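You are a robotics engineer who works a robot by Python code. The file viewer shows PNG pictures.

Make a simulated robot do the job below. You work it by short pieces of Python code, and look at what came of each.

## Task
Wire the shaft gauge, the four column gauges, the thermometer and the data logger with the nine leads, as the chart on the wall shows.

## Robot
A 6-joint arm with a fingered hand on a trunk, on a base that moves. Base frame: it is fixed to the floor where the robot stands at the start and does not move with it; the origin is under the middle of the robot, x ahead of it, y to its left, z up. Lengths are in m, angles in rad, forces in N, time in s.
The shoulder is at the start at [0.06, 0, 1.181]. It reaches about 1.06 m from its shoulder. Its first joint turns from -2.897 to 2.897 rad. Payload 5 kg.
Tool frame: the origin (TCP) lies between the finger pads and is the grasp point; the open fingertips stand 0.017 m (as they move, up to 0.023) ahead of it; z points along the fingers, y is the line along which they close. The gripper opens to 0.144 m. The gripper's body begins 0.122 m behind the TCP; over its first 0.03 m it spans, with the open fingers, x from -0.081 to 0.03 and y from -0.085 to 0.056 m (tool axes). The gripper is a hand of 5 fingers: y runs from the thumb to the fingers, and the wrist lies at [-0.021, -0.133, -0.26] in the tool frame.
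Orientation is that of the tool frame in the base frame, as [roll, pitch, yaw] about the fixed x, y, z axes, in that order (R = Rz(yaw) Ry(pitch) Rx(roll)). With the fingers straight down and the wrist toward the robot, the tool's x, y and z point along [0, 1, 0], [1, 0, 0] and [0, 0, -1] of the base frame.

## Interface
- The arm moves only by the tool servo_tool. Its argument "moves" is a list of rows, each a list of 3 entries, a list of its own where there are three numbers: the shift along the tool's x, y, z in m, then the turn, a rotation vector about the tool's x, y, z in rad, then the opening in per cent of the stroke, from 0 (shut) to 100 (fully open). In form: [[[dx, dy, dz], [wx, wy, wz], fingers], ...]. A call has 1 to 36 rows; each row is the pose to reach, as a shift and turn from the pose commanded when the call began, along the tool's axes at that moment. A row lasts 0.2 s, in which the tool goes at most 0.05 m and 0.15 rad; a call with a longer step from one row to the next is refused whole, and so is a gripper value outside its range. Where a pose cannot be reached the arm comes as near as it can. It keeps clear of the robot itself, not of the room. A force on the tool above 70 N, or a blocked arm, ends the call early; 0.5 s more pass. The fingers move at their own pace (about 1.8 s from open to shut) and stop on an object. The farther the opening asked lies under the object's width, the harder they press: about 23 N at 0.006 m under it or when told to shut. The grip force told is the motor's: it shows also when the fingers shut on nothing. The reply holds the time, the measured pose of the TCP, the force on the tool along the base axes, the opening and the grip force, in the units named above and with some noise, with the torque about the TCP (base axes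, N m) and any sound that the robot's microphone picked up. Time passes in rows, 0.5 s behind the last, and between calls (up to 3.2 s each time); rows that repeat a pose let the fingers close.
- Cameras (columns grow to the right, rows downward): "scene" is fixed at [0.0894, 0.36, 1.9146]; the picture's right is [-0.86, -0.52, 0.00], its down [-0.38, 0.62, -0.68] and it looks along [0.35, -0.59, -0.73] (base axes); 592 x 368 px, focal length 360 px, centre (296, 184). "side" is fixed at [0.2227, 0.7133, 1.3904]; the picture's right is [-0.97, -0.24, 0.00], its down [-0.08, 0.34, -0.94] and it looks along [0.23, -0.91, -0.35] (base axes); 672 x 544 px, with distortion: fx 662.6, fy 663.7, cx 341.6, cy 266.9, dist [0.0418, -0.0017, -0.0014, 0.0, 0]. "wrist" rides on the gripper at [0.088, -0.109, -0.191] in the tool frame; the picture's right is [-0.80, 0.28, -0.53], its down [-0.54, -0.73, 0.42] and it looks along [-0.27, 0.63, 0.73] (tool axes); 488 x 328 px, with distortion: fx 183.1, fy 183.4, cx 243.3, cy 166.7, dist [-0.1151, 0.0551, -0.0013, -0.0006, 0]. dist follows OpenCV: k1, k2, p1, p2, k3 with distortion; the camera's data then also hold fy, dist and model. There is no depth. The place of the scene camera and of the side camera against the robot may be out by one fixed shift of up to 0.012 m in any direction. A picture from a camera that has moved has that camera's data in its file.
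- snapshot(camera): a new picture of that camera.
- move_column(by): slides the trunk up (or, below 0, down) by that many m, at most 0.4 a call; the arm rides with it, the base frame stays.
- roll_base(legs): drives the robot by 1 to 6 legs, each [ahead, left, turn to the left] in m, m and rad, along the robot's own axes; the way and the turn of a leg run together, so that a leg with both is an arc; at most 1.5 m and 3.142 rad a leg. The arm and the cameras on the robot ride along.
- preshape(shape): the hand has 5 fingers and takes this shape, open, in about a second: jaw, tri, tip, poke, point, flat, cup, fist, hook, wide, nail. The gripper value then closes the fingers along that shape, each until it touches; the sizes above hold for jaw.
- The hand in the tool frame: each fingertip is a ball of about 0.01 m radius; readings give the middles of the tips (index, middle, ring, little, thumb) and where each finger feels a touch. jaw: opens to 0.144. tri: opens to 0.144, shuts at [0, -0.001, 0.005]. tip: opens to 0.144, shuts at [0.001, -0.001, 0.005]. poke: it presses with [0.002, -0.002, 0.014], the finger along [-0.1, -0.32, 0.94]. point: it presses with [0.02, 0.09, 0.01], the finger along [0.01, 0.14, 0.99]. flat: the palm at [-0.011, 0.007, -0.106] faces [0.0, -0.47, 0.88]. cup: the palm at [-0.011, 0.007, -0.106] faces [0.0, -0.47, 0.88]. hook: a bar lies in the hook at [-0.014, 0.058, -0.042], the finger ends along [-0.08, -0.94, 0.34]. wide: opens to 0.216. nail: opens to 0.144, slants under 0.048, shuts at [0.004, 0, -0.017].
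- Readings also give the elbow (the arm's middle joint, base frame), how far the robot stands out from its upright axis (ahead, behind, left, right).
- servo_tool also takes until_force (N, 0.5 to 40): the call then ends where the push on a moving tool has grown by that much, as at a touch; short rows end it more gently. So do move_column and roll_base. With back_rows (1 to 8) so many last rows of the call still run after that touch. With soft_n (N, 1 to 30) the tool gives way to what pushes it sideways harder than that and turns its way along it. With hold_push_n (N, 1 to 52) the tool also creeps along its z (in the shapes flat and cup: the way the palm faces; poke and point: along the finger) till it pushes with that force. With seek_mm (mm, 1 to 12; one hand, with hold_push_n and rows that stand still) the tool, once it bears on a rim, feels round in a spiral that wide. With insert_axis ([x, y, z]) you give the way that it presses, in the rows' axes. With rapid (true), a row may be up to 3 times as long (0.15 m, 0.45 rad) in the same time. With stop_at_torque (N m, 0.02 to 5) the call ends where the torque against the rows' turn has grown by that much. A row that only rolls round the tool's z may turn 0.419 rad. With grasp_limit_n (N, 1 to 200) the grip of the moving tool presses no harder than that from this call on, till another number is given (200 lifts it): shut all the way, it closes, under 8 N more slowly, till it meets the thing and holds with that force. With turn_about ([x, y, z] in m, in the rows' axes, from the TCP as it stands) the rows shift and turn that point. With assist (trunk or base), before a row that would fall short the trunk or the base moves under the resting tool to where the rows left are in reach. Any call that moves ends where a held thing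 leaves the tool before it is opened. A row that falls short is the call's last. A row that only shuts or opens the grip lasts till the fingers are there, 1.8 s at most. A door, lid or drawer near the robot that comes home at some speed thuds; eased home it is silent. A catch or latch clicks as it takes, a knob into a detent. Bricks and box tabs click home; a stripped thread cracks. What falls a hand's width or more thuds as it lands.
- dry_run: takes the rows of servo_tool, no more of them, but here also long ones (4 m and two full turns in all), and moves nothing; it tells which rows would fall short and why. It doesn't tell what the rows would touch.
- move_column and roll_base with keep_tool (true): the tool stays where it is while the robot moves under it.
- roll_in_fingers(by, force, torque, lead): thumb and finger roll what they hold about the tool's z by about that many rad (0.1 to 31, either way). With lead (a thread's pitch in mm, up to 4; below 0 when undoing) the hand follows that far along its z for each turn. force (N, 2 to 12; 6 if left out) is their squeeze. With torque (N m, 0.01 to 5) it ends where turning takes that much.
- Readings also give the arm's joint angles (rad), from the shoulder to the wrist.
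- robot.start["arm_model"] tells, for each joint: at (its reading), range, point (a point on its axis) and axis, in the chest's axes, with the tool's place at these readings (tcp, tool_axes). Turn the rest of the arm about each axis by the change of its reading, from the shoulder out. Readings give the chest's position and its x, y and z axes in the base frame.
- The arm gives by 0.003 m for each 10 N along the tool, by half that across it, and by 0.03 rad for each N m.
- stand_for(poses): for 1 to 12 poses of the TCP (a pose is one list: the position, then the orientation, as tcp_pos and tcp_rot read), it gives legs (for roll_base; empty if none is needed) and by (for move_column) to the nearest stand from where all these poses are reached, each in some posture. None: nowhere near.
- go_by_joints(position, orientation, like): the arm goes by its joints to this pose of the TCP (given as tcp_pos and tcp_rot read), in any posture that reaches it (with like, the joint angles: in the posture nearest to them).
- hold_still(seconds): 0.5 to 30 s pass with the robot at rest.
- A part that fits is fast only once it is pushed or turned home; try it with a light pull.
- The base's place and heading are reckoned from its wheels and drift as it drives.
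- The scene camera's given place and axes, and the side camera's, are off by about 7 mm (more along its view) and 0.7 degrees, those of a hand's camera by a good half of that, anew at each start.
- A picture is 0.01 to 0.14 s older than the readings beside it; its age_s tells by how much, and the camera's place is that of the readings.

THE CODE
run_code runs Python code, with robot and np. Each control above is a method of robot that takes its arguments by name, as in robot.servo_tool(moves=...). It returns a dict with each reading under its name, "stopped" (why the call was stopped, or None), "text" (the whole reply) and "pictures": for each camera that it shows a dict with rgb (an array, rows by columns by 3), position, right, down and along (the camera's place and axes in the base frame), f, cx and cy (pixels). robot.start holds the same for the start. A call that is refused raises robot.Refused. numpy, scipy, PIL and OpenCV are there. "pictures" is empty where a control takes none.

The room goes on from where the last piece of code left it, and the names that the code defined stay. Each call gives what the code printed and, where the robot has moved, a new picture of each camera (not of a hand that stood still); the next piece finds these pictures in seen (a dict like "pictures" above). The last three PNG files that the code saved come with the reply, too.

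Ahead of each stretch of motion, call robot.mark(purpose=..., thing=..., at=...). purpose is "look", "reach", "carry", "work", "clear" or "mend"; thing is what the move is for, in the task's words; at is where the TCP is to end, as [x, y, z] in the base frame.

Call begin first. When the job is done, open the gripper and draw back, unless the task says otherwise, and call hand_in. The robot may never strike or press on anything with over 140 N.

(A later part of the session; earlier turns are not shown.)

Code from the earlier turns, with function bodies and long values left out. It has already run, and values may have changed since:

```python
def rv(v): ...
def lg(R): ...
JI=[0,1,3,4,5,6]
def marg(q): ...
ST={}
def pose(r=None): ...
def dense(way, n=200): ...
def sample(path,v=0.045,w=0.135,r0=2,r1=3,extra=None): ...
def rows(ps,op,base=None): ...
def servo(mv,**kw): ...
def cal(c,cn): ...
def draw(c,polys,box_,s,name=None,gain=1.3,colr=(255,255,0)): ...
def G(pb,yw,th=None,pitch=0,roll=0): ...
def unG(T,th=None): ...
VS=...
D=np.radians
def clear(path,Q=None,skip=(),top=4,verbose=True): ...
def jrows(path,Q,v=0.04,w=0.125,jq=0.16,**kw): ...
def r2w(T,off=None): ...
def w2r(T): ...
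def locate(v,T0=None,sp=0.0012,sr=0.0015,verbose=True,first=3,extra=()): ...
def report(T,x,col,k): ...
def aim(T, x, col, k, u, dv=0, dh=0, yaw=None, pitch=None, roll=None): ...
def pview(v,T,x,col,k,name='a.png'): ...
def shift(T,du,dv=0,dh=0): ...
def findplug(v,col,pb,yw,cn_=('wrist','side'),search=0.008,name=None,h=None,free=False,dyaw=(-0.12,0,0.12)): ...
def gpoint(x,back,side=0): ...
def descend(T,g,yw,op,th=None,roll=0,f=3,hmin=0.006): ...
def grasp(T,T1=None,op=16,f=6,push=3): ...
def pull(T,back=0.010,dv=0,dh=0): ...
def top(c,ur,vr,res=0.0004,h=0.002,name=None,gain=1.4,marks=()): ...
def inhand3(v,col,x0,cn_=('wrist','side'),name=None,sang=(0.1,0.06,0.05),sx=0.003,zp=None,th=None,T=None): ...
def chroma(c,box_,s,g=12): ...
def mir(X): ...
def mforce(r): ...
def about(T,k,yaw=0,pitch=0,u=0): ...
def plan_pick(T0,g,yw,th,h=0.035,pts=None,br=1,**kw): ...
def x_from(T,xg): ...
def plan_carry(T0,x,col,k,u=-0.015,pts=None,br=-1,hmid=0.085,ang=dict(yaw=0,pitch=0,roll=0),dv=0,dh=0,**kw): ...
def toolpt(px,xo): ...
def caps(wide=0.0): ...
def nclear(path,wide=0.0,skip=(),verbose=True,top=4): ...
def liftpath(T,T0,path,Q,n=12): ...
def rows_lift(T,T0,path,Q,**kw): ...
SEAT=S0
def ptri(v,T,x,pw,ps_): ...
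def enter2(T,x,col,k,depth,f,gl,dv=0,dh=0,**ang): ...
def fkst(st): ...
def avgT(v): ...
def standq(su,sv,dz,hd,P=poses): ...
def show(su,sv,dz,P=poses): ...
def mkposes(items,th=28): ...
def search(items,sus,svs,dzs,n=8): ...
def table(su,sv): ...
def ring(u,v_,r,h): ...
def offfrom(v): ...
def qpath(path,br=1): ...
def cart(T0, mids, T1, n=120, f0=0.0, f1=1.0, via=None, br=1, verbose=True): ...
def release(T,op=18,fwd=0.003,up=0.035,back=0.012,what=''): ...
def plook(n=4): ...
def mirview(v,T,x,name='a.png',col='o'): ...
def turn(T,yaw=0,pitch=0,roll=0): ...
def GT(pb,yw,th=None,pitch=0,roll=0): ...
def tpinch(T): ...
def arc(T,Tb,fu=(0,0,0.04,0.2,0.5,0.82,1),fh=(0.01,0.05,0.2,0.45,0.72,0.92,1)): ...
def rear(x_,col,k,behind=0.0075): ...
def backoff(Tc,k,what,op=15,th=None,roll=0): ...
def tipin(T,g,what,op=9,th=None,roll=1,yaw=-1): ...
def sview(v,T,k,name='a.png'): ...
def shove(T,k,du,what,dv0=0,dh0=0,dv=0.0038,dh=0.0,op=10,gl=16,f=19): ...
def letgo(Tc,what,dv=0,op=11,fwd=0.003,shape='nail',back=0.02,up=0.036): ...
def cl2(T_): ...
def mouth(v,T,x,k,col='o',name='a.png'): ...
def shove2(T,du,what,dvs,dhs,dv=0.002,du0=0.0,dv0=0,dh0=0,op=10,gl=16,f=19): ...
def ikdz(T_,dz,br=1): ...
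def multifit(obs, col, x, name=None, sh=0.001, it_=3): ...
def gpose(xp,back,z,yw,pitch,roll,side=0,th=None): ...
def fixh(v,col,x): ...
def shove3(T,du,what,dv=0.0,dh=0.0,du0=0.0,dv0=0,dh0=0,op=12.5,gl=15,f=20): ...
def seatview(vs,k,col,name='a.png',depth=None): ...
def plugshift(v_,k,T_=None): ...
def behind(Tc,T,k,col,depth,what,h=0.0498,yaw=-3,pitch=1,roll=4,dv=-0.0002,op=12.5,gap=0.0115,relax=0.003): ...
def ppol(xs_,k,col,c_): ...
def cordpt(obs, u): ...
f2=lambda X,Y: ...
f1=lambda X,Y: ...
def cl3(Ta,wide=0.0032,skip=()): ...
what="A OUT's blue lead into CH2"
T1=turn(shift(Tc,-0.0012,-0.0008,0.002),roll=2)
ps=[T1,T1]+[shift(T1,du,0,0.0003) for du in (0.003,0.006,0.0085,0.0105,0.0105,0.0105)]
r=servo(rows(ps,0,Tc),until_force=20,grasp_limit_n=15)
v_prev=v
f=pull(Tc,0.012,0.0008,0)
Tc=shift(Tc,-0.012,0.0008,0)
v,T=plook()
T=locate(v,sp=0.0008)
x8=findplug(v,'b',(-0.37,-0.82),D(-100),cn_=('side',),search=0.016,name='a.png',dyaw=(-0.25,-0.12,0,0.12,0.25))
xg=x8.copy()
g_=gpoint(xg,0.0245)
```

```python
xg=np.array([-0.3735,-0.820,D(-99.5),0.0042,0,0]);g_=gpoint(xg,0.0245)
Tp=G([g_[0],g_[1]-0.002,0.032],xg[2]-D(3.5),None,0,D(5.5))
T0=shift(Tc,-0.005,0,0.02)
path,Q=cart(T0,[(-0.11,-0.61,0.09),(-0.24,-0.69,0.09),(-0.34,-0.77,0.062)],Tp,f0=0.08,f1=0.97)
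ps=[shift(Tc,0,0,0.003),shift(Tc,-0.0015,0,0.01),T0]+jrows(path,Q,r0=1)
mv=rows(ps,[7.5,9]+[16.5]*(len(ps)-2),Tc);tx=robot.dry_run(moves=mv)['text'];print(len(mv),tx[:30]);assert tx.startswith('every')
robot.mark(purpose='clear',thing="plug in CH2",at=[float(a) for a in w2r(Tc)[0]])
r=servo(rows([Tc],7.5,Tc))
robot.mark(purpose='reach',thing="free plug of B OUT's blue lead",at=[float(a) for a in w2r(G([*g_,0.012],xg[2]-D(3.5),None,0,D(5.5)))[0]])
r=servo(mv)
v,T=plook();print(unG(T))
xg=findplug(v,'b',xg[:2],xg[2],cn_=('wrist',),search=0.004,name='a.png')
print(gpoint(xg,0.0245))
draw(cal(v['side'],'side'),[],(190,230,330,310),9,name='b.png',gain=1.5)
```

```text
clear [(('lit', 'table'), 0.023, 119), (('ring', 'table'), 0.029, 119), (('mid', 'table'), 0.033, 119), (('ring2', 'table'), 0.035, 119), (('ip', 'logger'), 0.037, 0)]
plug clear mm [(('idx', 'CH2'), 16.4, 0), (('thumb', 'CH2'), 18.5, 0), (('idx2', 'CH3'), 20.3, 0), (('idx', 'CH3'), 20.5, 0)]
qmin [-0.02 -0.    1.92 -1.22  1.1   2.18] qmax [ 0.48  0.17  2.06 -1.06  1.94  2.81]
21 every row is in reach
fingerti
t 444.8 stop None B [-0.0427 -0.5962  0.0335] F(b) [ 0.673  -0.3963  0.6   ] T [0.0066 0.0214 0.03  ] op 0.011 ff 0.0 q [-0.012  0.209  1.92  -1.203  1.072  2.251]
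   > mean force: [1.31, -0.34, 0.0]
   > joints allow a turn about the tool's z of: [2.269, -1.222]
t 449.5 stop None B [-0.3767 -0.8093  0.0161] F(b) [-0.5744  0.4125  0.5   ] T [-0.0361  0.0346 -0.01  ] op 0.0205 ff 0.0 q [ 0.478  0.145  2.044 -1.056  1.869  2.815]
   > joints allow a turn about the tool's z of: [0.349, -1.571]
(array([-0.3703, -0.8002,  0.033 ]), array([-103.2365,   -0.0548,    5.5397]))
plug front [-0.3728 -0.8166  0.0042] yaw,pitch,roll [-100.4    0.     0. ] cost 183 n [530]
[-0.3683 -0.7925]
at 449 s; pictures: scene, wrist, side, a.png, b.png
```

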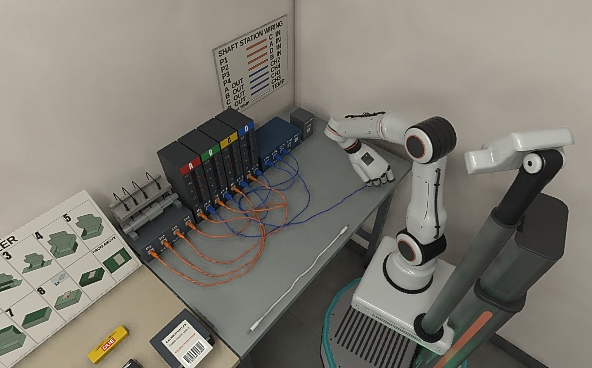

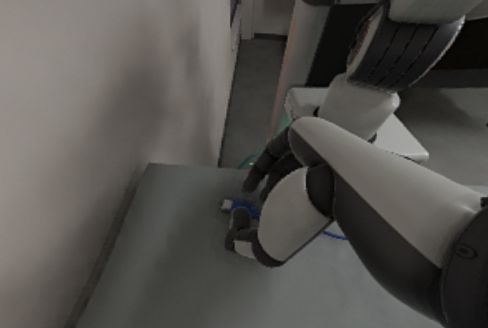

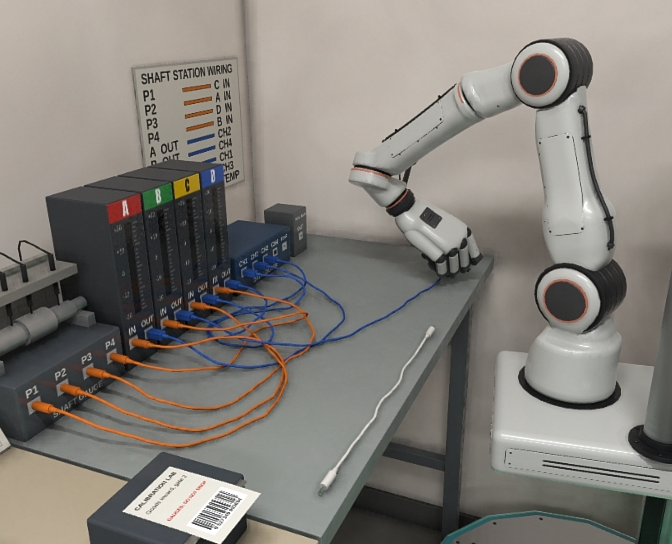

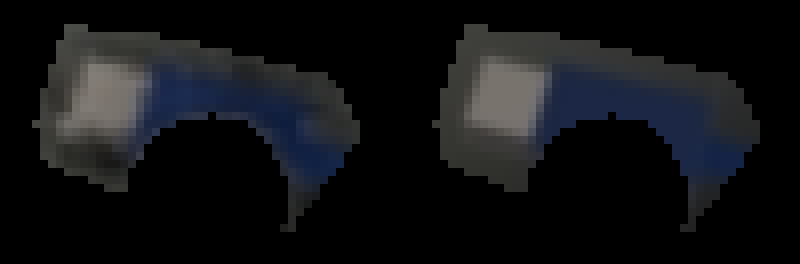

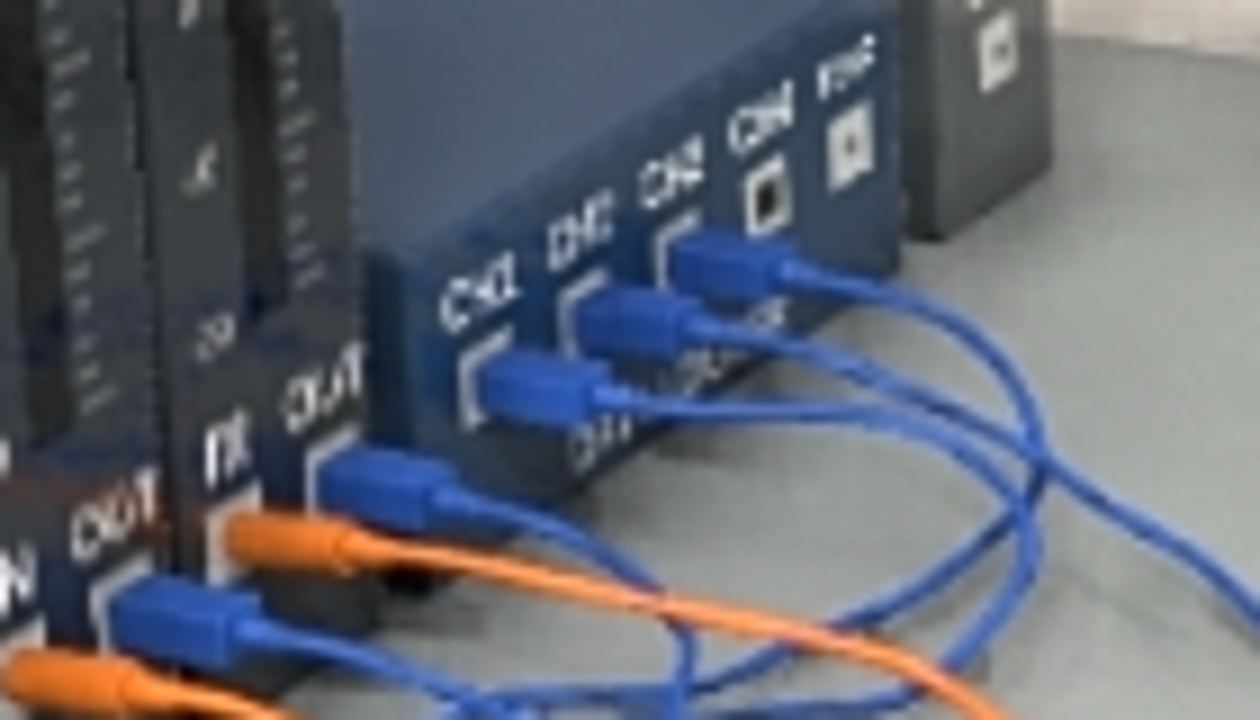

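```python
g_=gpoint(xg,0.0245);yw=xg[2]-D(3.5)
r=descend(T,g_,yw,16.5,roll=D(5.5),f=2.5,hmin=0.009)
v,T=plook();print(unG(T))
xg2=findplug(v,'b',xg[:2],xg[2],cn_=('wrist',),search=0,name='a.png')
print(gpoint(xg2,0.0245),(x_from(T,xg2)[:3]*1000).round(1),np.degrees(x_from(T,xg2)[3:]).round(1),r['fingertips'][0],r['fingertips'][4])
```

```text
t 451.8 stop stopped in row 9: the force on the tool changed by as much as was asked; the commanded pose now lies on the row's line, as far along as the tool got B [-0.3743 -0.7997 -0.0051] F(b) [ 0.1149 -0.0825 -0.2   ] T [ 0.0016 -0.0099 -0.01  ] op 0.0232 ff 0.0 q [ 0.461  0.178  2.059 -1.021  1.822  2.878]
   > touch: [[-0.0036, 0.0276, -0.0085], -, -, -, -]
   > joints allow a turn about the tool's z of: [0.175, -1.571]
   > stopped in row 9: the force on the tool changed by as much as was asked; the commanded pose now lies on the row's line, as far along as the tool got
(array([-0.368 , -0.7911,  0.0128]), array([-103.6328,   -0.0031,    5.4825]))
plug front [-0.3725 -0.8163  0.0042] yaw,pitch,roll [-101.2    0.     0. ] cost 302 n [768]
[-0.3677 -0.7923] [25.5  0.8 -8.8] [ 2.4 -0.2 -5.5] [0.004, 0.0224, -0.016] [0.0025, -0.023, -0.0177]
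at 452 s; pictures: scene, wrist, side, a.png
```

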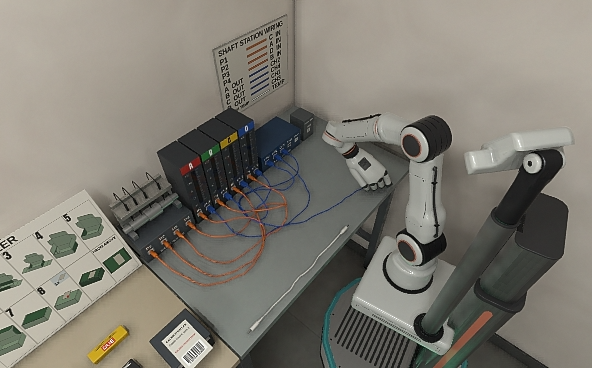

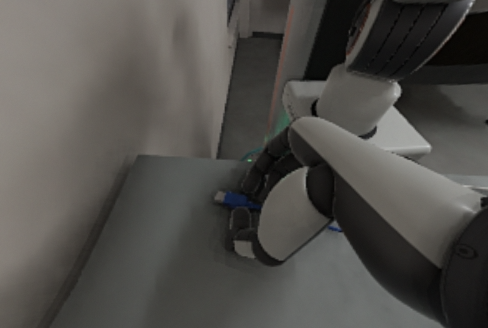

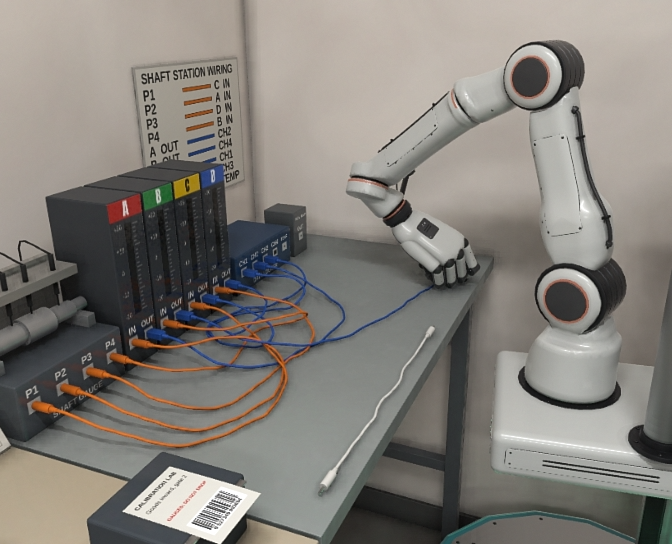

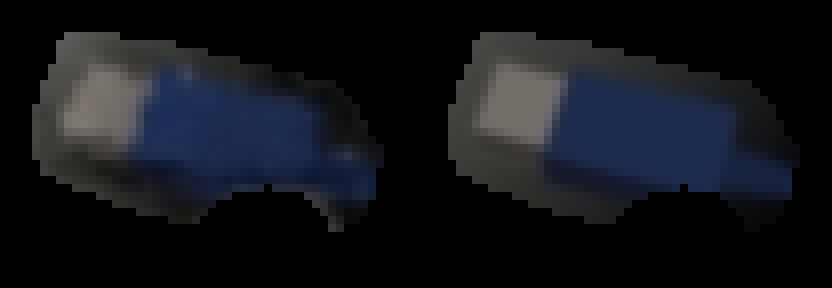

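```python
xg=xg2
g_=gpoint(xg,0.0238);ub,e_=unG(T)
T1=G([g_[0],g_[1],ub[2]-0.0003],D(-104),None,0,D(4.8))
r=grasp(T,T1,op=16.5,f=6)
v,T=plook();print(unG(T))
x0=x_from(T,xg);print((x0[:3]*1000).round(1),np.degrees(x0[3:]).round(1))
x=inhand3(v,'b',x0,cn_=('wrist',),name='a.png')
```

```text
t 454.4 stop None B [-0.3738 -0.8023 -0.0058] F(b) [-0.6214  1.3168  2.8   ] T [0.0576 0.0196 0.03  ] op 0.0124 ff 6.0 q [ 0.466  0.194  2.049 -1.028  1.834  2.871]
   > mean force: [-0.73, 0.45, 3.46]
   > touch: [[0.0004, 0.0107, -0.0119], -, -, -, [0.0028, -0.0079, -0.0162]]
   > joints allow a turn about the tool's z of: [0.175, -1.571]
[0.0035, 0.0161, -0.0165] [0.0039, -0.0177, -0.0175]
(array([-0.3685, -0.7938,  0.0109]), array([-104.1382,    0.1585,    4.6968]))
[22.8  1.  -6.9] [ 2.9 -0.4 -4.7]
in hand mm [23.2  0.6 -6.3] [ 4.5  1.  -3.9] at pinch y,z [-1.2 -6.7] prior [-1.  -6.8] shift [0. 0. 0.] cost 356
at 454 s; pictures: scene, wrist, side, a.png
```

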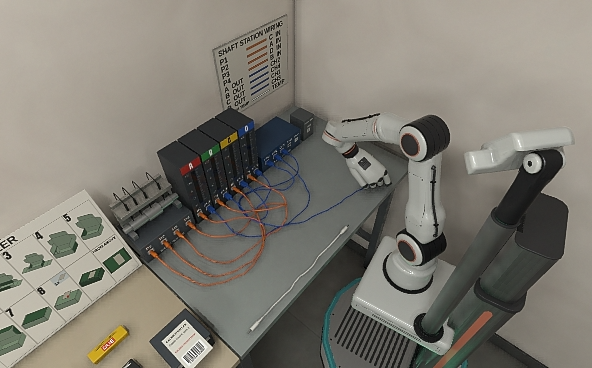

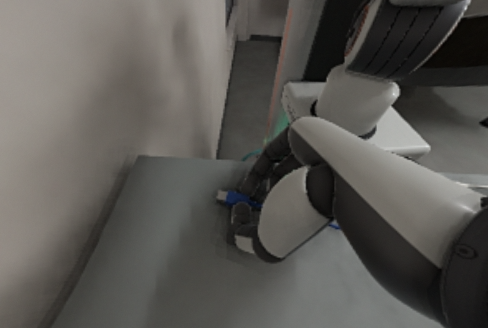

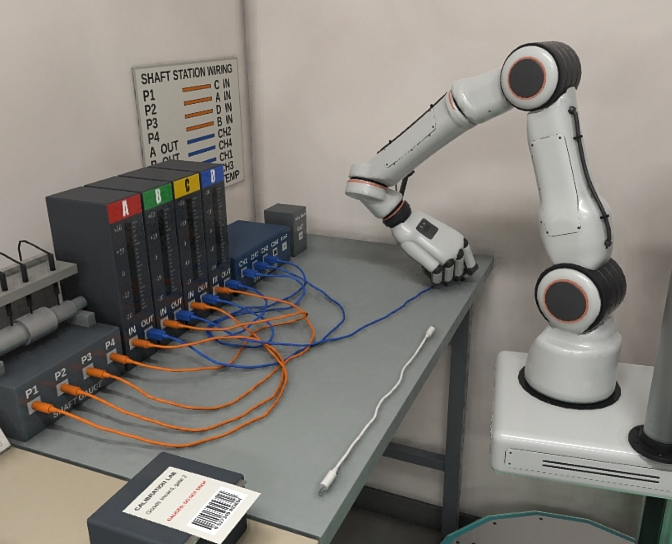

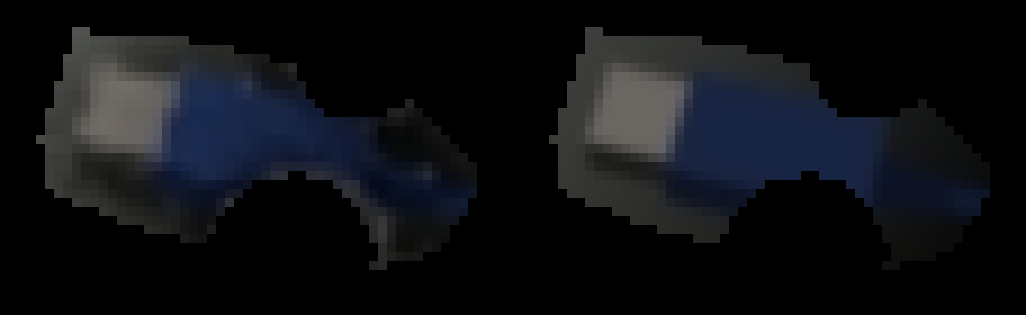

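```python
xn=np.array([0.0232,0.0007,-0.0069,D(4.3),D(0),D(-4.4)])
Tc=r2w(pose());T0=shift(Tc,0.001,0.002,0.02)
Te=aim(G([-0.06,VS['CH4'],0.052],D(-3)),xn,'b','CH4',-0.013,0,0.001,yaw=0.5,pitch=-1.5,roll=1)
print(unG(Te))
mids=[(-0.33,-0.755,0.064),(-0.22,-0.70,0.08),(-0.105,-0.683,0.07)]
path,Q=cart(T0,mids,Te,f0=0,f1=0.85)
ps=rows_lift(Tc,T0,path,Q)
mv=rows(ps,0,Tc);tx=robot.dry_run(moves=mv)['text'];print(len(mv),tx[:30]);assert tx.startswith('every')
what="B OUT's blue lead to CH4"
robot.mark(purpose='carry',thing=what,at=[float(a) for a in w2r(Te)[0]])
r=servo(mv,grasp_limit_n=20);Tc=Te
print(r['fingertips'][0],r['fingertips'][4])
v,T=plook();T=locate(v,sp=0.0008);print(unG(T))
print(plugshift(v,'CH1'),plugshift(v,'CH2'),plugshift(v,'CH3'))
x=inhand3(v,'b',xn,name='a.png',zp=(-0.007,0.001));report(T,x,'b','CH4')
pview(v,T,x,'b','CH4','b.png')
```

```text
(array([-0.0478, -0.6804,  0.0529]), array([-3.7832, -1.9001,  5.2729]))
clear [(('lit', 'table'), 0.023, 0), (('ring', 'table'), 0.028, 0), (('mid', 'table'), 0.033, 0), (('ring2', 'table'), 0.034, 0), (('ip', 'logger'), 0.035, 119)]
plug clear mm [(('thumb', 'CH3'), 6.5, 119), (('thumb', 'CH2'), 32.1, 119), (('idx', 'CH3'), 43.9, 119), (('mid', 'CH3'), 52.8, 119)]
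qmin [ 0.11 -0.04  1.92 -1.2   0.93  2.09] qmax [ 0.47  0.19  2.13 -1.05  1.92  2.82]
21 every row is in reach
fingerti
t 459.1 stop None B [-0.0458 -0.6853  0.0332] F(b) [ 0.0501  0.3122 -0.6   ] T [ 0.0427 -0.0133 -0.03  ] op 0.0104 ff 9.1 q [ 0.183  0.194  1.922 -1.119  0.941  2.11 ]
   > touch: [[0.003, 0.0084, -0.0138], -, -, -, [0.0032, -0.0074, -0.0164]]
   > joints allow a turn about the tool's z of: [2.618, -0.873]
[0.0046, 0.015, -0.0162] [0.0036, -0.0158, -0.0184]
locate n 3 shift(b) mm [ 0.5 -0.1  0.2] rot mrad [0. 0. 0.] sg [0.2 0.5 0.7 1.5 1.5 1.4] cost 1.8
(array([-0.0467, -0.6795,  0.0509]), array([-3.983 , -1.9067,  5.3143]))
(array([-1. ,  0.4]), 4.0, array([162., 322.]), 0.31) (array([-2.,  1.]), -0.3, array([181., 269.]), 0.54) (array([-0.9,  0.7]), 1.5, array([196., 227.]), 0.37)
in hand mm [23.6 -0.5 -7.4] [ 2.1 -1.5 -4.2] at pinch y,z [-1.3 -6.8] prior [-1.4 -7. ] shift [-0.  -0.   0.2] cost 608
tip-socket mm [-11.7  -0.7  -2. ] yaw,pitch,roll [-1.8 -3.2  1.2]
at 459 s; pictures: scene, wrist, side, a.png, b.png
```

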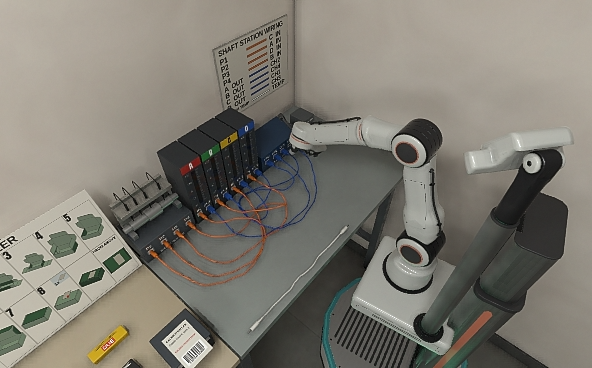

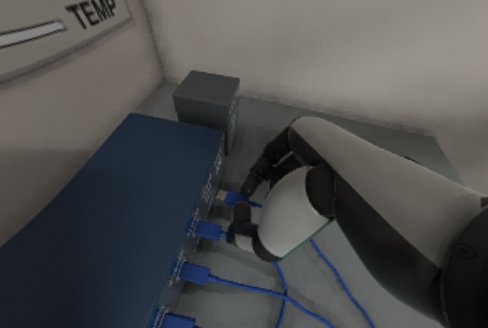

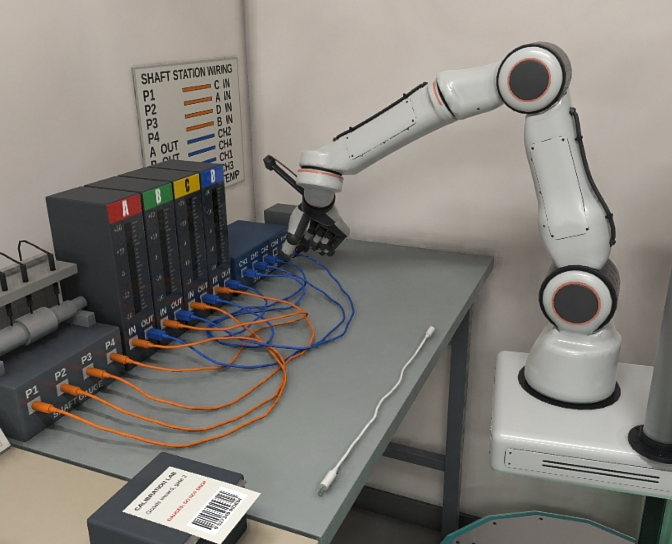

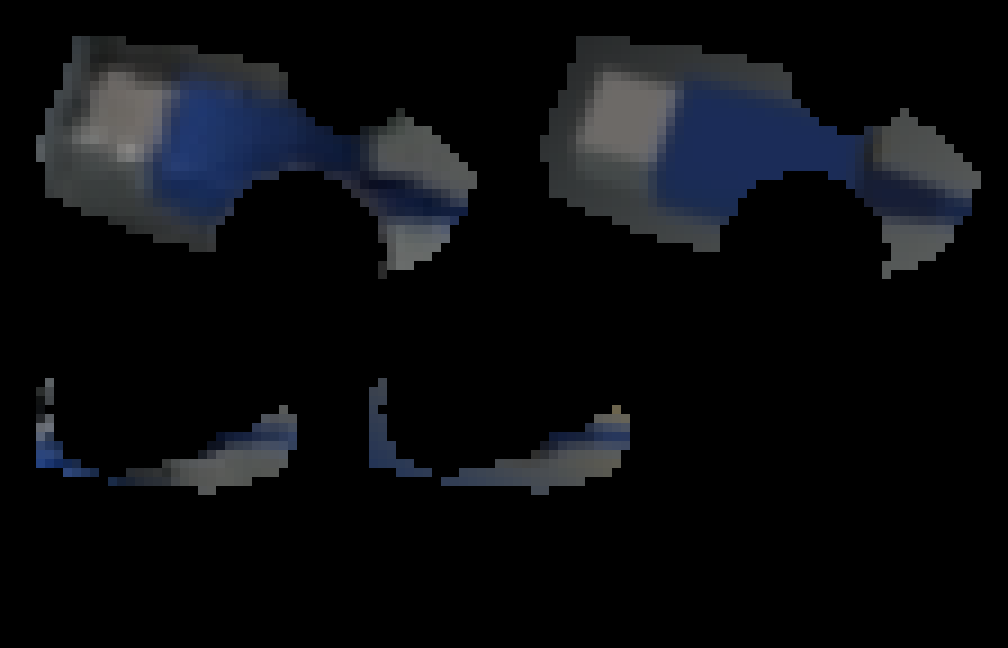

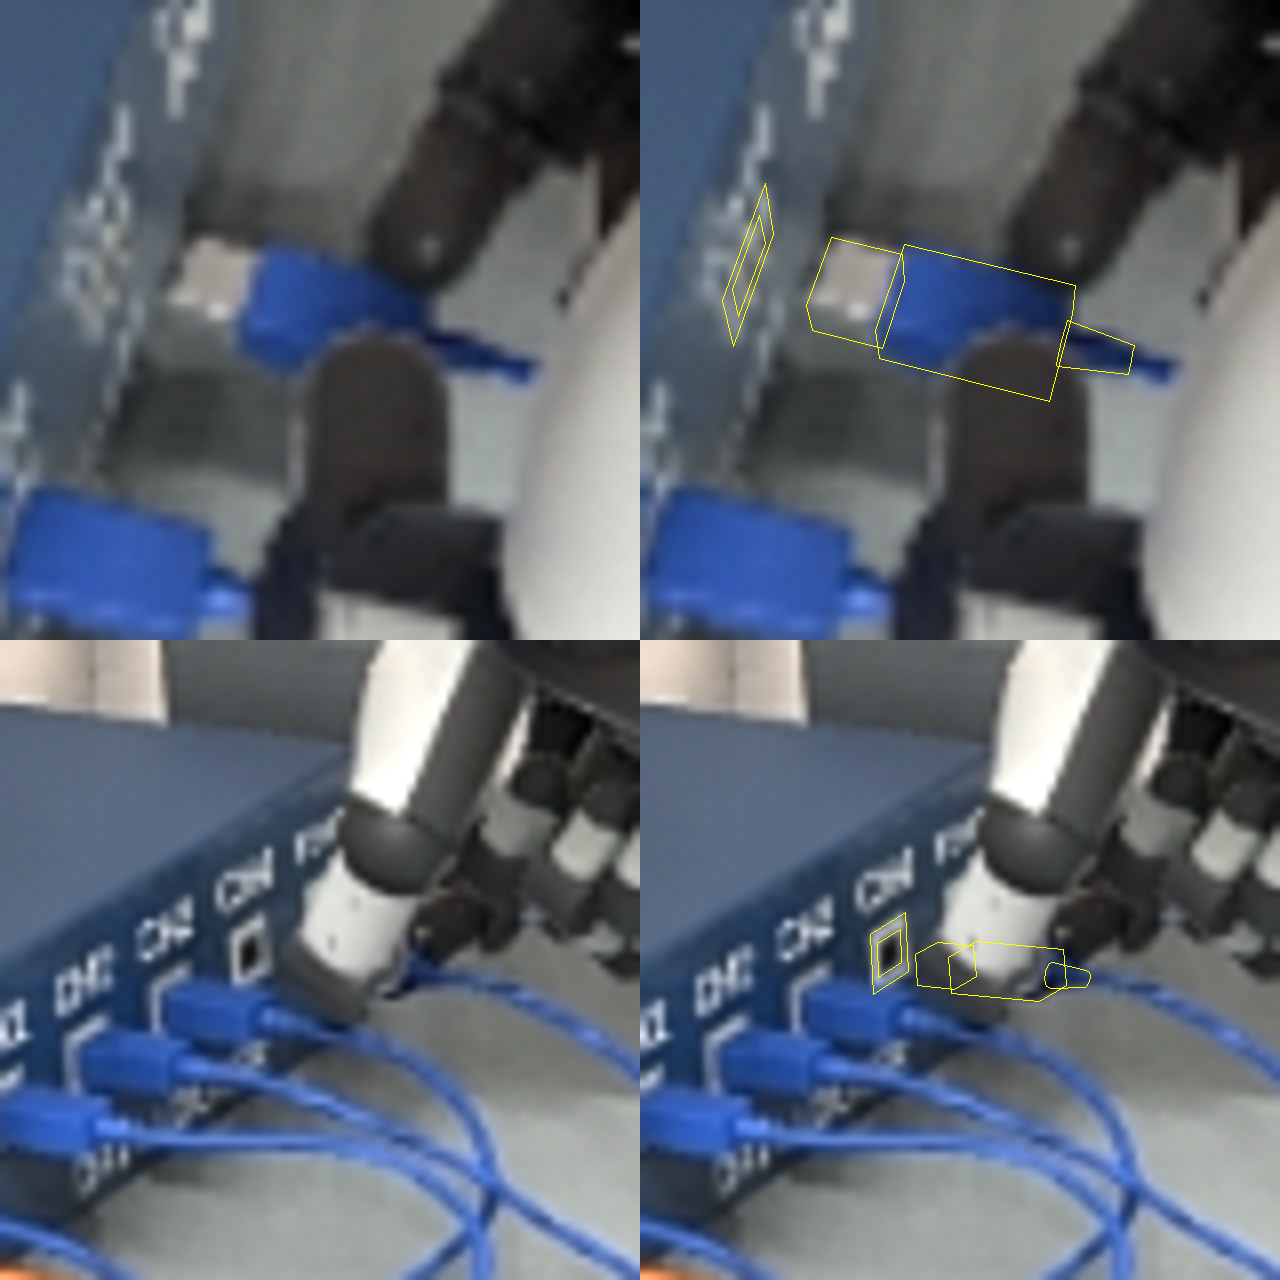

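```python
xc=inhand3(v,'b',x,zp=(-0.008,0.0003))
report(T,xc,'b','CH4')
Ta=aim(T,xc,'b','CH4',-0.003,0,0.0005,yaw=0.5,pitch=-2,roll=1);print(unG(Ta),cl3(aim(T,xc,'b','CH4',0.006,yaw=0.5,pitch=-2,roll=1)))
what="B OUT's blue lead into CH4"
robot.mark(purpose='carry',thing=what,at=[float(a) for a in w2r(aim(T,xc,'b','CH4',0.006,yaw=0.5,pitch=-2,roll=1))[0]])
ps=sample(dense([T,Ta]),v=0.004,w=0.03,r0=0,r1=1)
r=servo(rows(ps,0,T),until_force=3,grasp_limit_n=9);Tc=Ta
print(r['fingertips'][0],r['fingertips'][4])
v,T=plook();print(unG(T));T=locate(v,sp=0.0008);print(unG(T))
print(plugshift(v,'CH2'),plugshift(v,'CH3'))
x=inhand3(v,'b',xc,name='a.png',zp=(-0.008,0.0005));report(T,x,'b','CH4');report(T,xc,'b','CH4')
pview(v,T,x,'b','CH4','b.png')
```

```text
in hand mm [23.9 -1.6 -9.7] [ 0.5 -4.3 -3.7] at pinch y,z [-1.8 -7.9] prior [-1.4 -8. ] shift [ 0.1 -0.1  0.2] cost 616
tip-socket mm [-11.6  -2.   -4.9] yaw,pitch,roll [-3.1 -6.1  1.6]
(array([-0.039 , -0.6796,  0.0537]), array([-0.351 ,  2.2495,  4.7534])) [42.8, 1.4, 79.1]
t 460.4 stop None B [-0.0373 -0.6849  0.0367] F(b) [-0.2136  0.0663 -0.2   ] T [-0.0197 -0.0032  0.01  ] op 0.0112 ff 4.5 q [ 0.201  0.164  1.977 -1.171  0.812  2.206]
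   > touch: [[0.0028, 0.0086, -0.0143], -, -, -, [0.002, -0.0084, -0.0153]]
   > joints allow a turn about the tool's z of: [2.793, -0.698]
[0.0046, 0.015, -0.0162] [0.0036, -0.0188, -0.0166]
(array([-0.0396, -0.6796,  0.0538]), array([-0.3239,  2.1492,  4.9701]))
locate n 3 shift(b) mm [-0.4 -0.9  0.5] rot mrad [ 0.2 -0.1 -0.5] sg [0.2 0.2 0.5 1.5 1.5 1.1] cost 1.4
(array([-0.04  , -0.6804,  0.0543]), array([-0.3527,  2.1531,  4.9793]))
(array([-2.1,  0.9]), 0.0, array([185., 268.]), 0.53) (array([-5.4,  0.4]), 0.2, array([201., 228.]), 0.26)
in hand mm [23.9 -1.6 -9.7] [-0.7 -4.5 -4.3] at pinch y,z [-1.3 -7.8] prior [ 0.1 -8. ] shift [-0. -0. -0.] cost 879
tip-socket mm [-3.9 -0.9  1. ] yaw,pitch,roll [-0.6 -2.4  0.7]
tip-socket mm [-4.  -0.8  1. ] yaw,pitch,roll [ 0.5 -2.1  1.2]
at 460 s; pictures: scene, wrist, side, a.png, b.png
```

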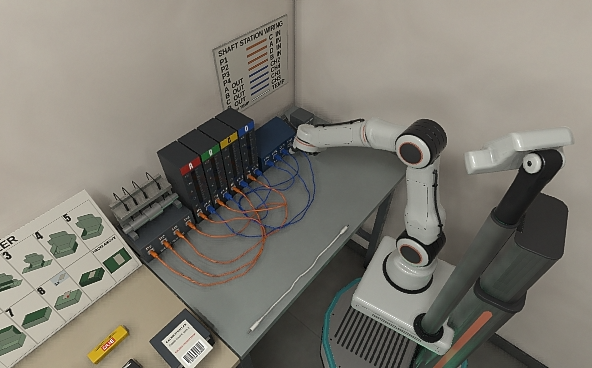

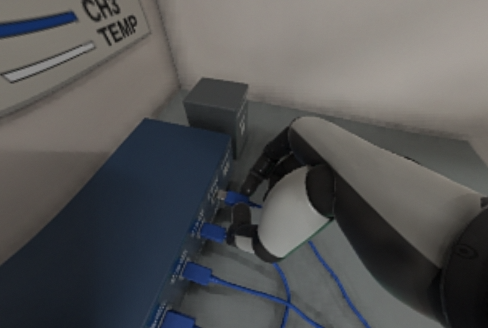

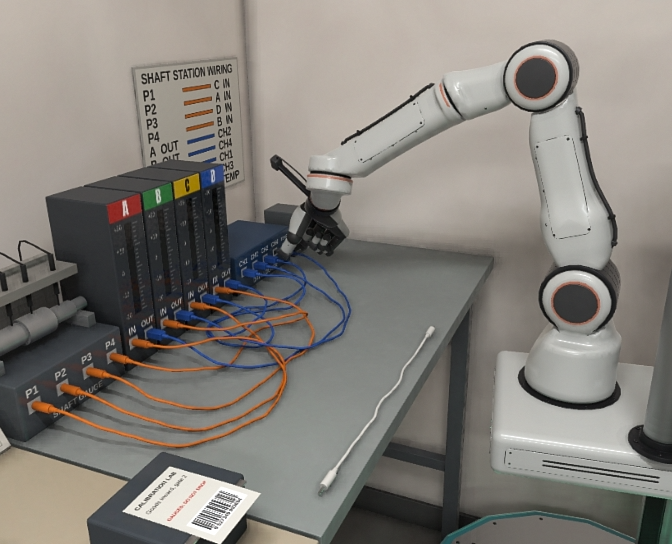

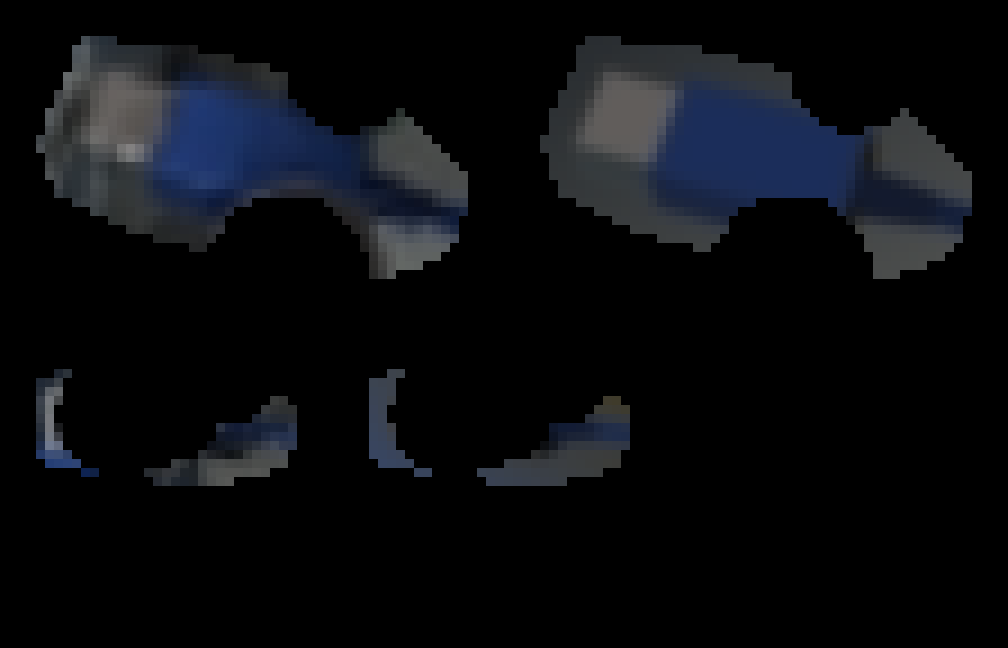

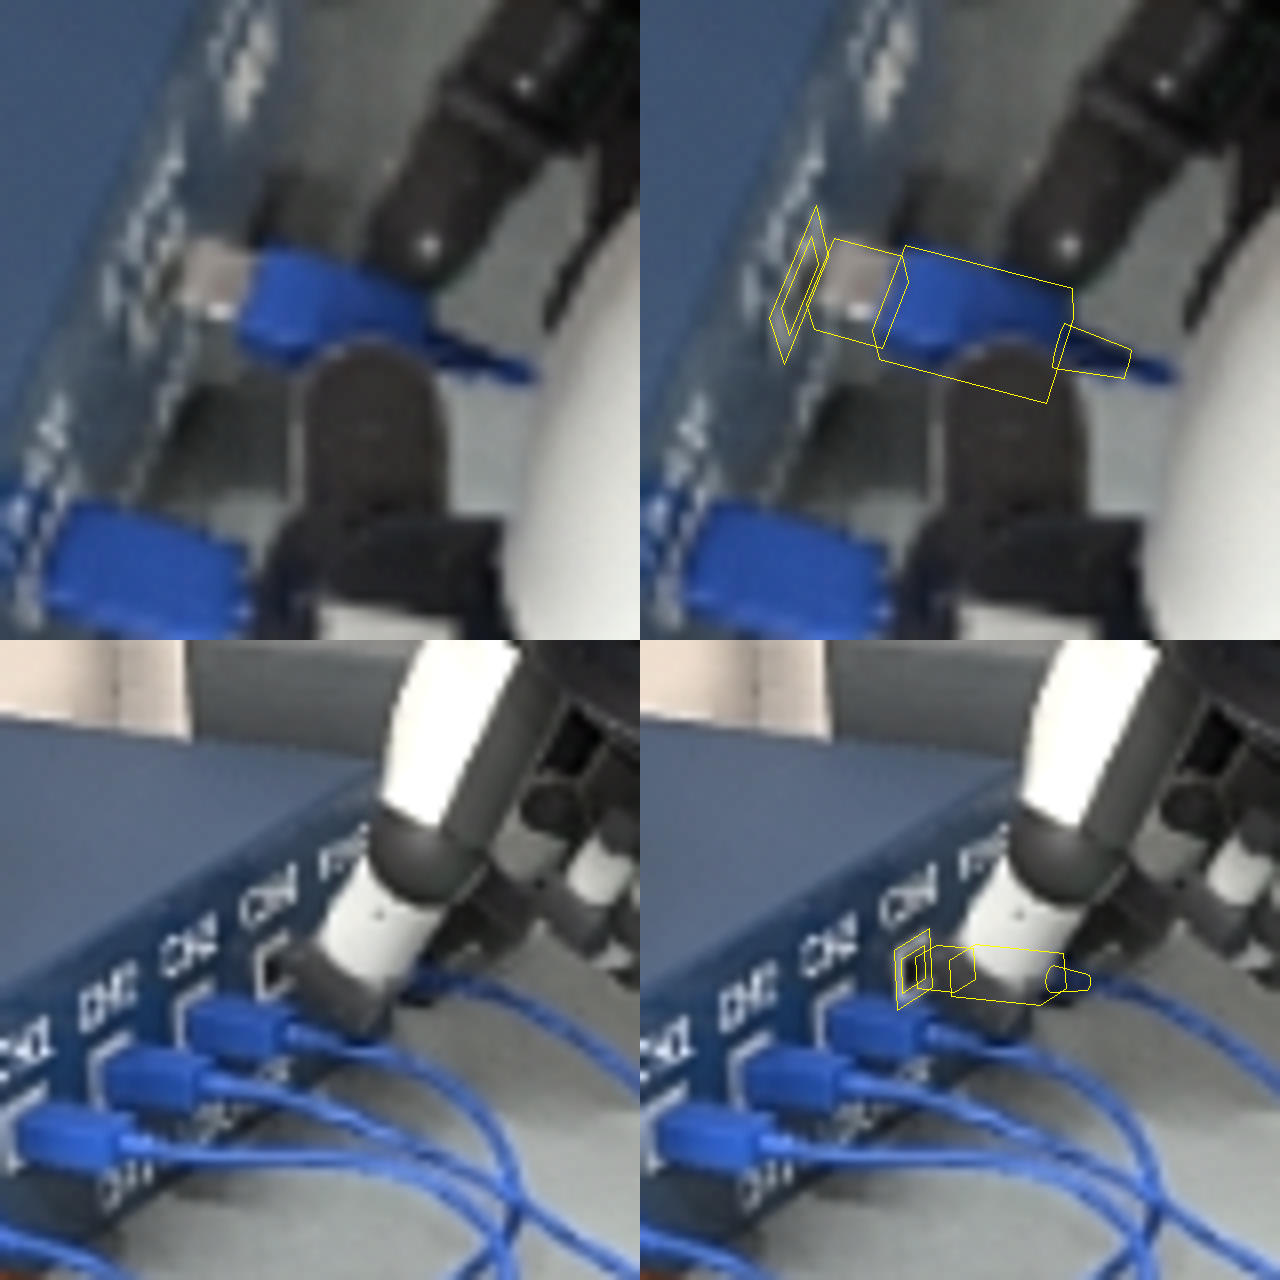

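```python
xm=np.array([0.0237,-0.00075,-0.0081,D(1.7),D(-1),D(-4.2)])
report(T,xm,'b','CH4')
kw=dict(yaw=0.7,pitch=-1.2,roll=1)
ps=[aim(T,xm,'b','CH4',-0.0036,-0.0001,0.0015,yaw=1,pitch=0,roll=1)]+[aim(T,xm,'b','CH4',u,0,0.0002,**kw) for u in (-0.0028,-0.0015,0,0.0013,0.0026,0.004,0.005)]
ps+=[ps[-1]]
print(unG(ps[3]),cl3(ps[-1]))
r=servo(rows(ps,0,T),until_force=3,grasp_limit_n=12);Tc=ps[-1]
print(r['fingertips'][0],r['fingertips'][4],mforce(r))
v,T=plook();print(unG(T));T=locate(v,sp=0.0008);print(unG(T))
print(plugshift(v,'CH2'),plugshift(v,'CH3'))
x=inhand3(v,'b',xm,name='a.png',zp=(-0.0077,0.0005),cn_=('wrist',));report(T,x,'b','CH4');report(T,xm,'b','CH4')
pview(v,T,x,'b','CH4','b.png')
```

```text
tip-socket mm [-4.2  0.2  3.3] yaw,pitch,roll [1.4 1.3 0.7]
(array([-0.0354, -0.6802,  0.0527]), array([-1.0837, -0.358 ,  5.1906])) [43.3, 1.3, 75.3]
t 462.7 stop stopped in row 9: the force on the tool changed by as much as was asked; the commanded pose now lies on the row's line, as far along as the tool got B [-0.0312 -0.687   0.037 ] F(b) [-0.2136  0.0663 -0.3   ] T [-0.0082 -0.0115  0.02  ] op 0.0104 ff 9.3 q [ 0.195  0.201  1.918 -1.129  0.866  2.124]
   > touch: [[0.0011, 0.008, -0.0116], -, -, -, [0.0018, -0.0078, -0.0157]]
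   > joints allow a turn about the tool's z of: [2.618, -0.698]
   > stopped in row 9: the force on the tool changed by as much as was asked; the commanded pose now lies on the row's line, as far along as the tool got
[0.0046, 0.015, -0.0162] [0.004, -0.0171, -0.0175] [-0.2136  0.0663 -0.3   ]
(array([-0.0322, -0.6798,  0.0531]), array([-0.8568, -0.0798,  5.0378]))
locate n 4 shift(b) mm [-0.2 -0.   0.8] rot mrad [-0.2 -0.1 -1. ] sg [0.2 0.4 0.8 1.5 1.5 1.5] cost 5.9
(array([-0.0324, -0.6798,  0.0539]), array([-0.9149, -0.0758,  5.028 ]))
(array([-2.2,  1. ]), 0.1, array([191., 270.]), 0.44) (array([-2.6,  0.2]), 0.4, array([207., 229.]), 0.27)
in hand mm [23.3 -0.3 -7.6] [ 1.9 -0.1 -3.6] at pinch y,z [-1.  -7.6] prior [-0.8 -7.7] shift [0. 0. 0.] cost 785
tip-socket mm [2.6 0.9 2.2] yaw,pitch,roll [ 1.  -0.   1.5]
tip-socket mm [3.  0.5 1.5] yaw,pitch,roll [ 0.9 -0.9  0.8]
at 463 s; pictures: scene, wrist, side, a.png, b.png
```

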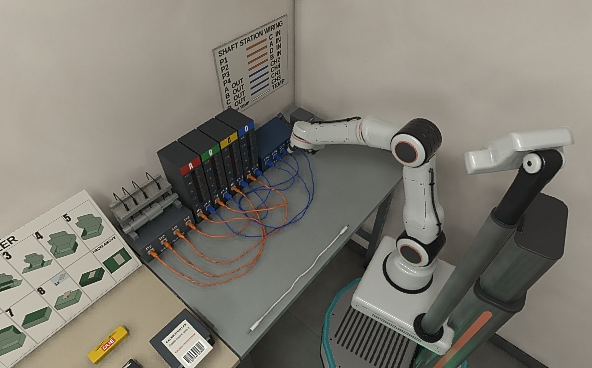

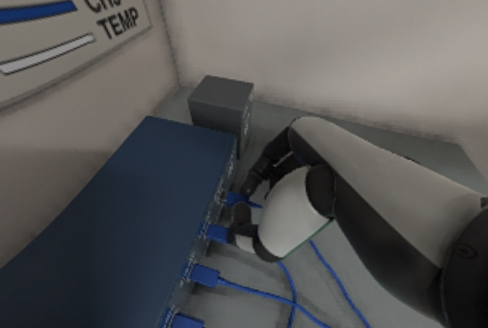

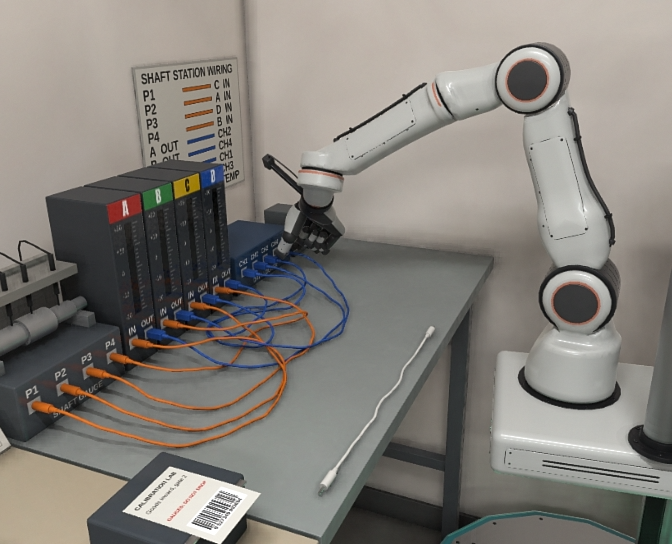

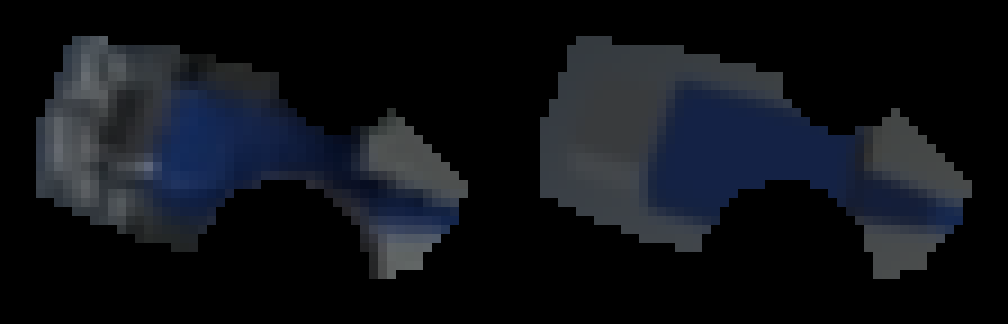

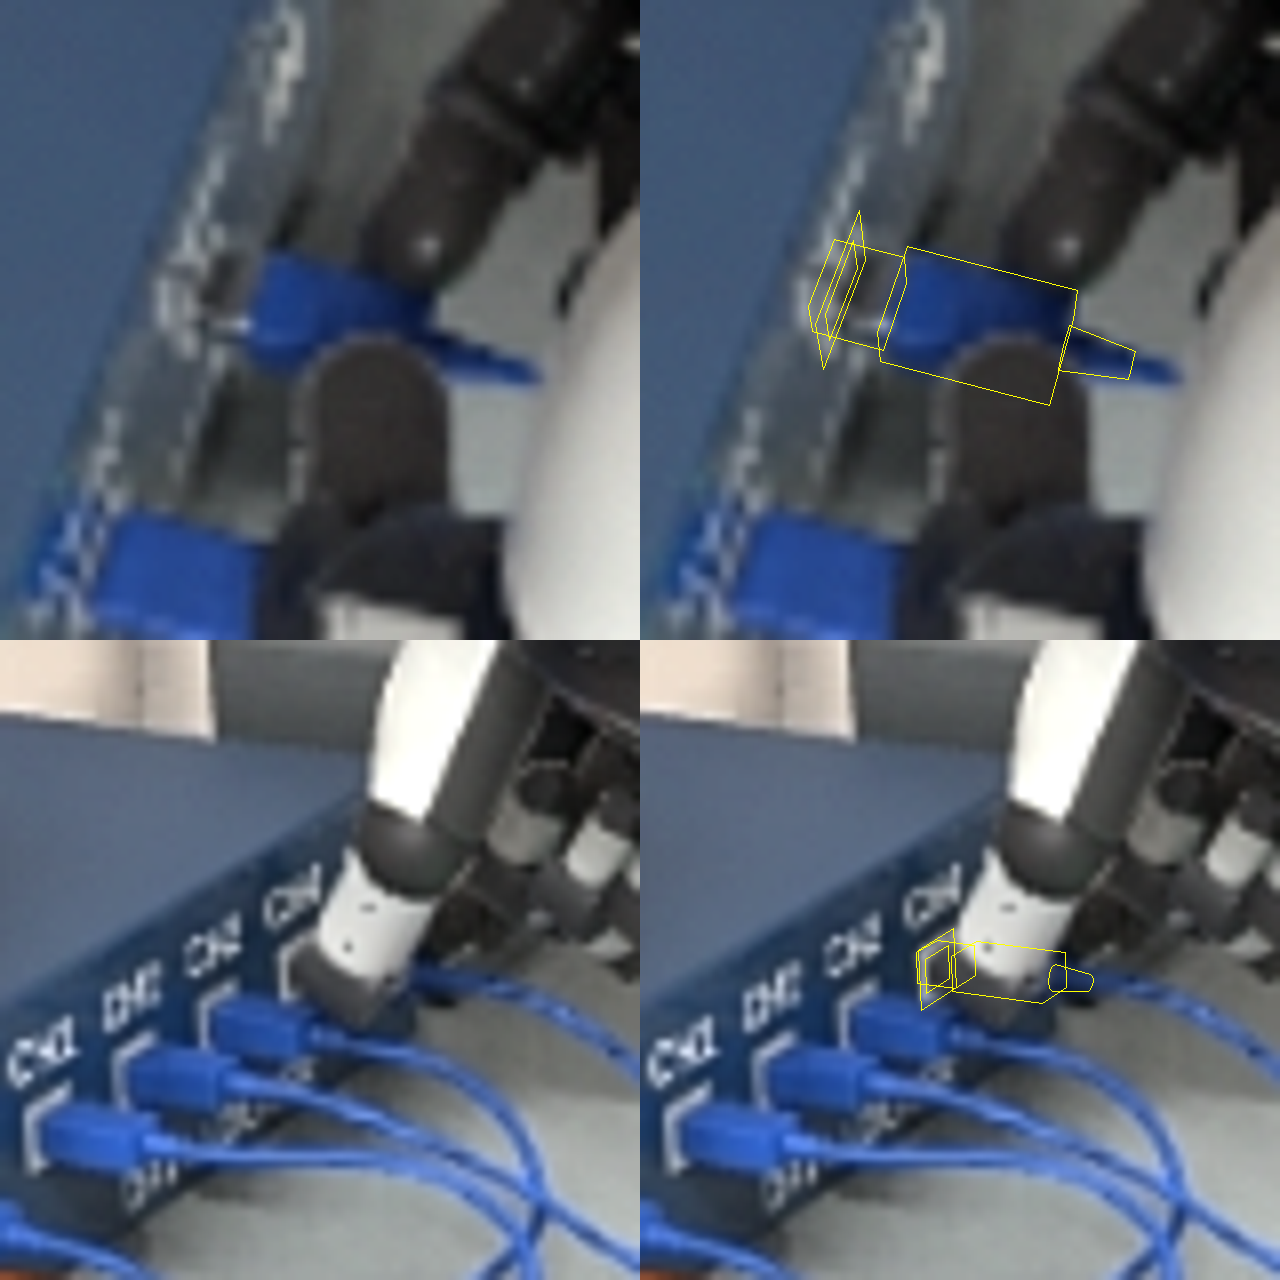

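```python
T=r2w(avgT(v))
T1=turn(shift(T,0.0145,0.0,-0.0006),pitch=0.5,roll=0.5)
print(cl3(shift(T1,-0.005)),unG(T1))
ps=[(T[0]+(T1[0]-T[0])*a,rv(a*lg(T1[1]@T[1].T))@T[1]) for a in (0.06,0.2,0.36,0.52,0.68,0.84,1,1,1)]
robot.mark(purpose='work',thing=what,at=[float(a) for a in w2r(shift(T1,-0.005))[0]])
r=servo(rows(ps,0,T),until_force=19,grasp_limit_n=22);Tc=ps[-1]
print(r['fingertips'][0],r['fingertips'][4],mforce(r))
v,T=plook();print(unG(T),unG(Tc))
print(plugshift(v,'CH2'),plugshift(v,'CH3'))
x=inhand3(v,'b',x,name='a.png',zp=(-0.008,0.001),cn_=('wrist',));report(T,x,'b','CH4')
pview(v,T,x,'b','CH4','b.png')
```

```text
[42.9, 0.4, 74.1] (array([-0.0177, -0.6798,  0.0525]), array([-0.8561,  0.4126,  5.5452]))
t 464.7 stop None B [-0.02   -0.6862  0.0367] F(b) [-10.491   -0.9106   1.5   ] T [-0.0118 -0.1134 -0.01  ] op 0.0107 ff 21.9 q [ 0.197  0.23   1.881 -1.121  0.867  2.122]
   > mean force: [-11.07, 0.93, 0.78]
   > touch: [[-0.0014, 0.0081, -0.0087], -, -, -, [-0.0023, -0.0077, -0.0115]]
   > joints allow a turn about the tool's z of: [2.618, -0.698]
[0.0046, 0.015, -0.0162] [0.0023, -0.016, -0.019] [-11.0745  -0.8746   0.78  ]
(array([-0.0215, -0.6802,  0.0534]), array([-1.2775,  0.2512,  5.4028])) (array([-0.0177, -0.6798,  0.0525]), array([-0.8561,  0.4126,  5.5452]))
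(array([-1.3,  1.1]), 0.0, array([202., 274.]), 0.52) (array([-1.7,  0.2]), 0.3, array([216., 232.]), 0.4)
in hand mm [18.  -1.3 -7.9] [ 0.2  0.1 -2.8] at pinch y,z [-1.4 -7.9] prior [-1.3 -8. ] shift [0. 0. 0.] cost 564
tip-socket mm [ 8.3 -0.8  1.6] yaw,pitch,roll [-1.   0.4  2.6]
at 465 s; pictures: scene, wrist, side, a.png, b.png
```

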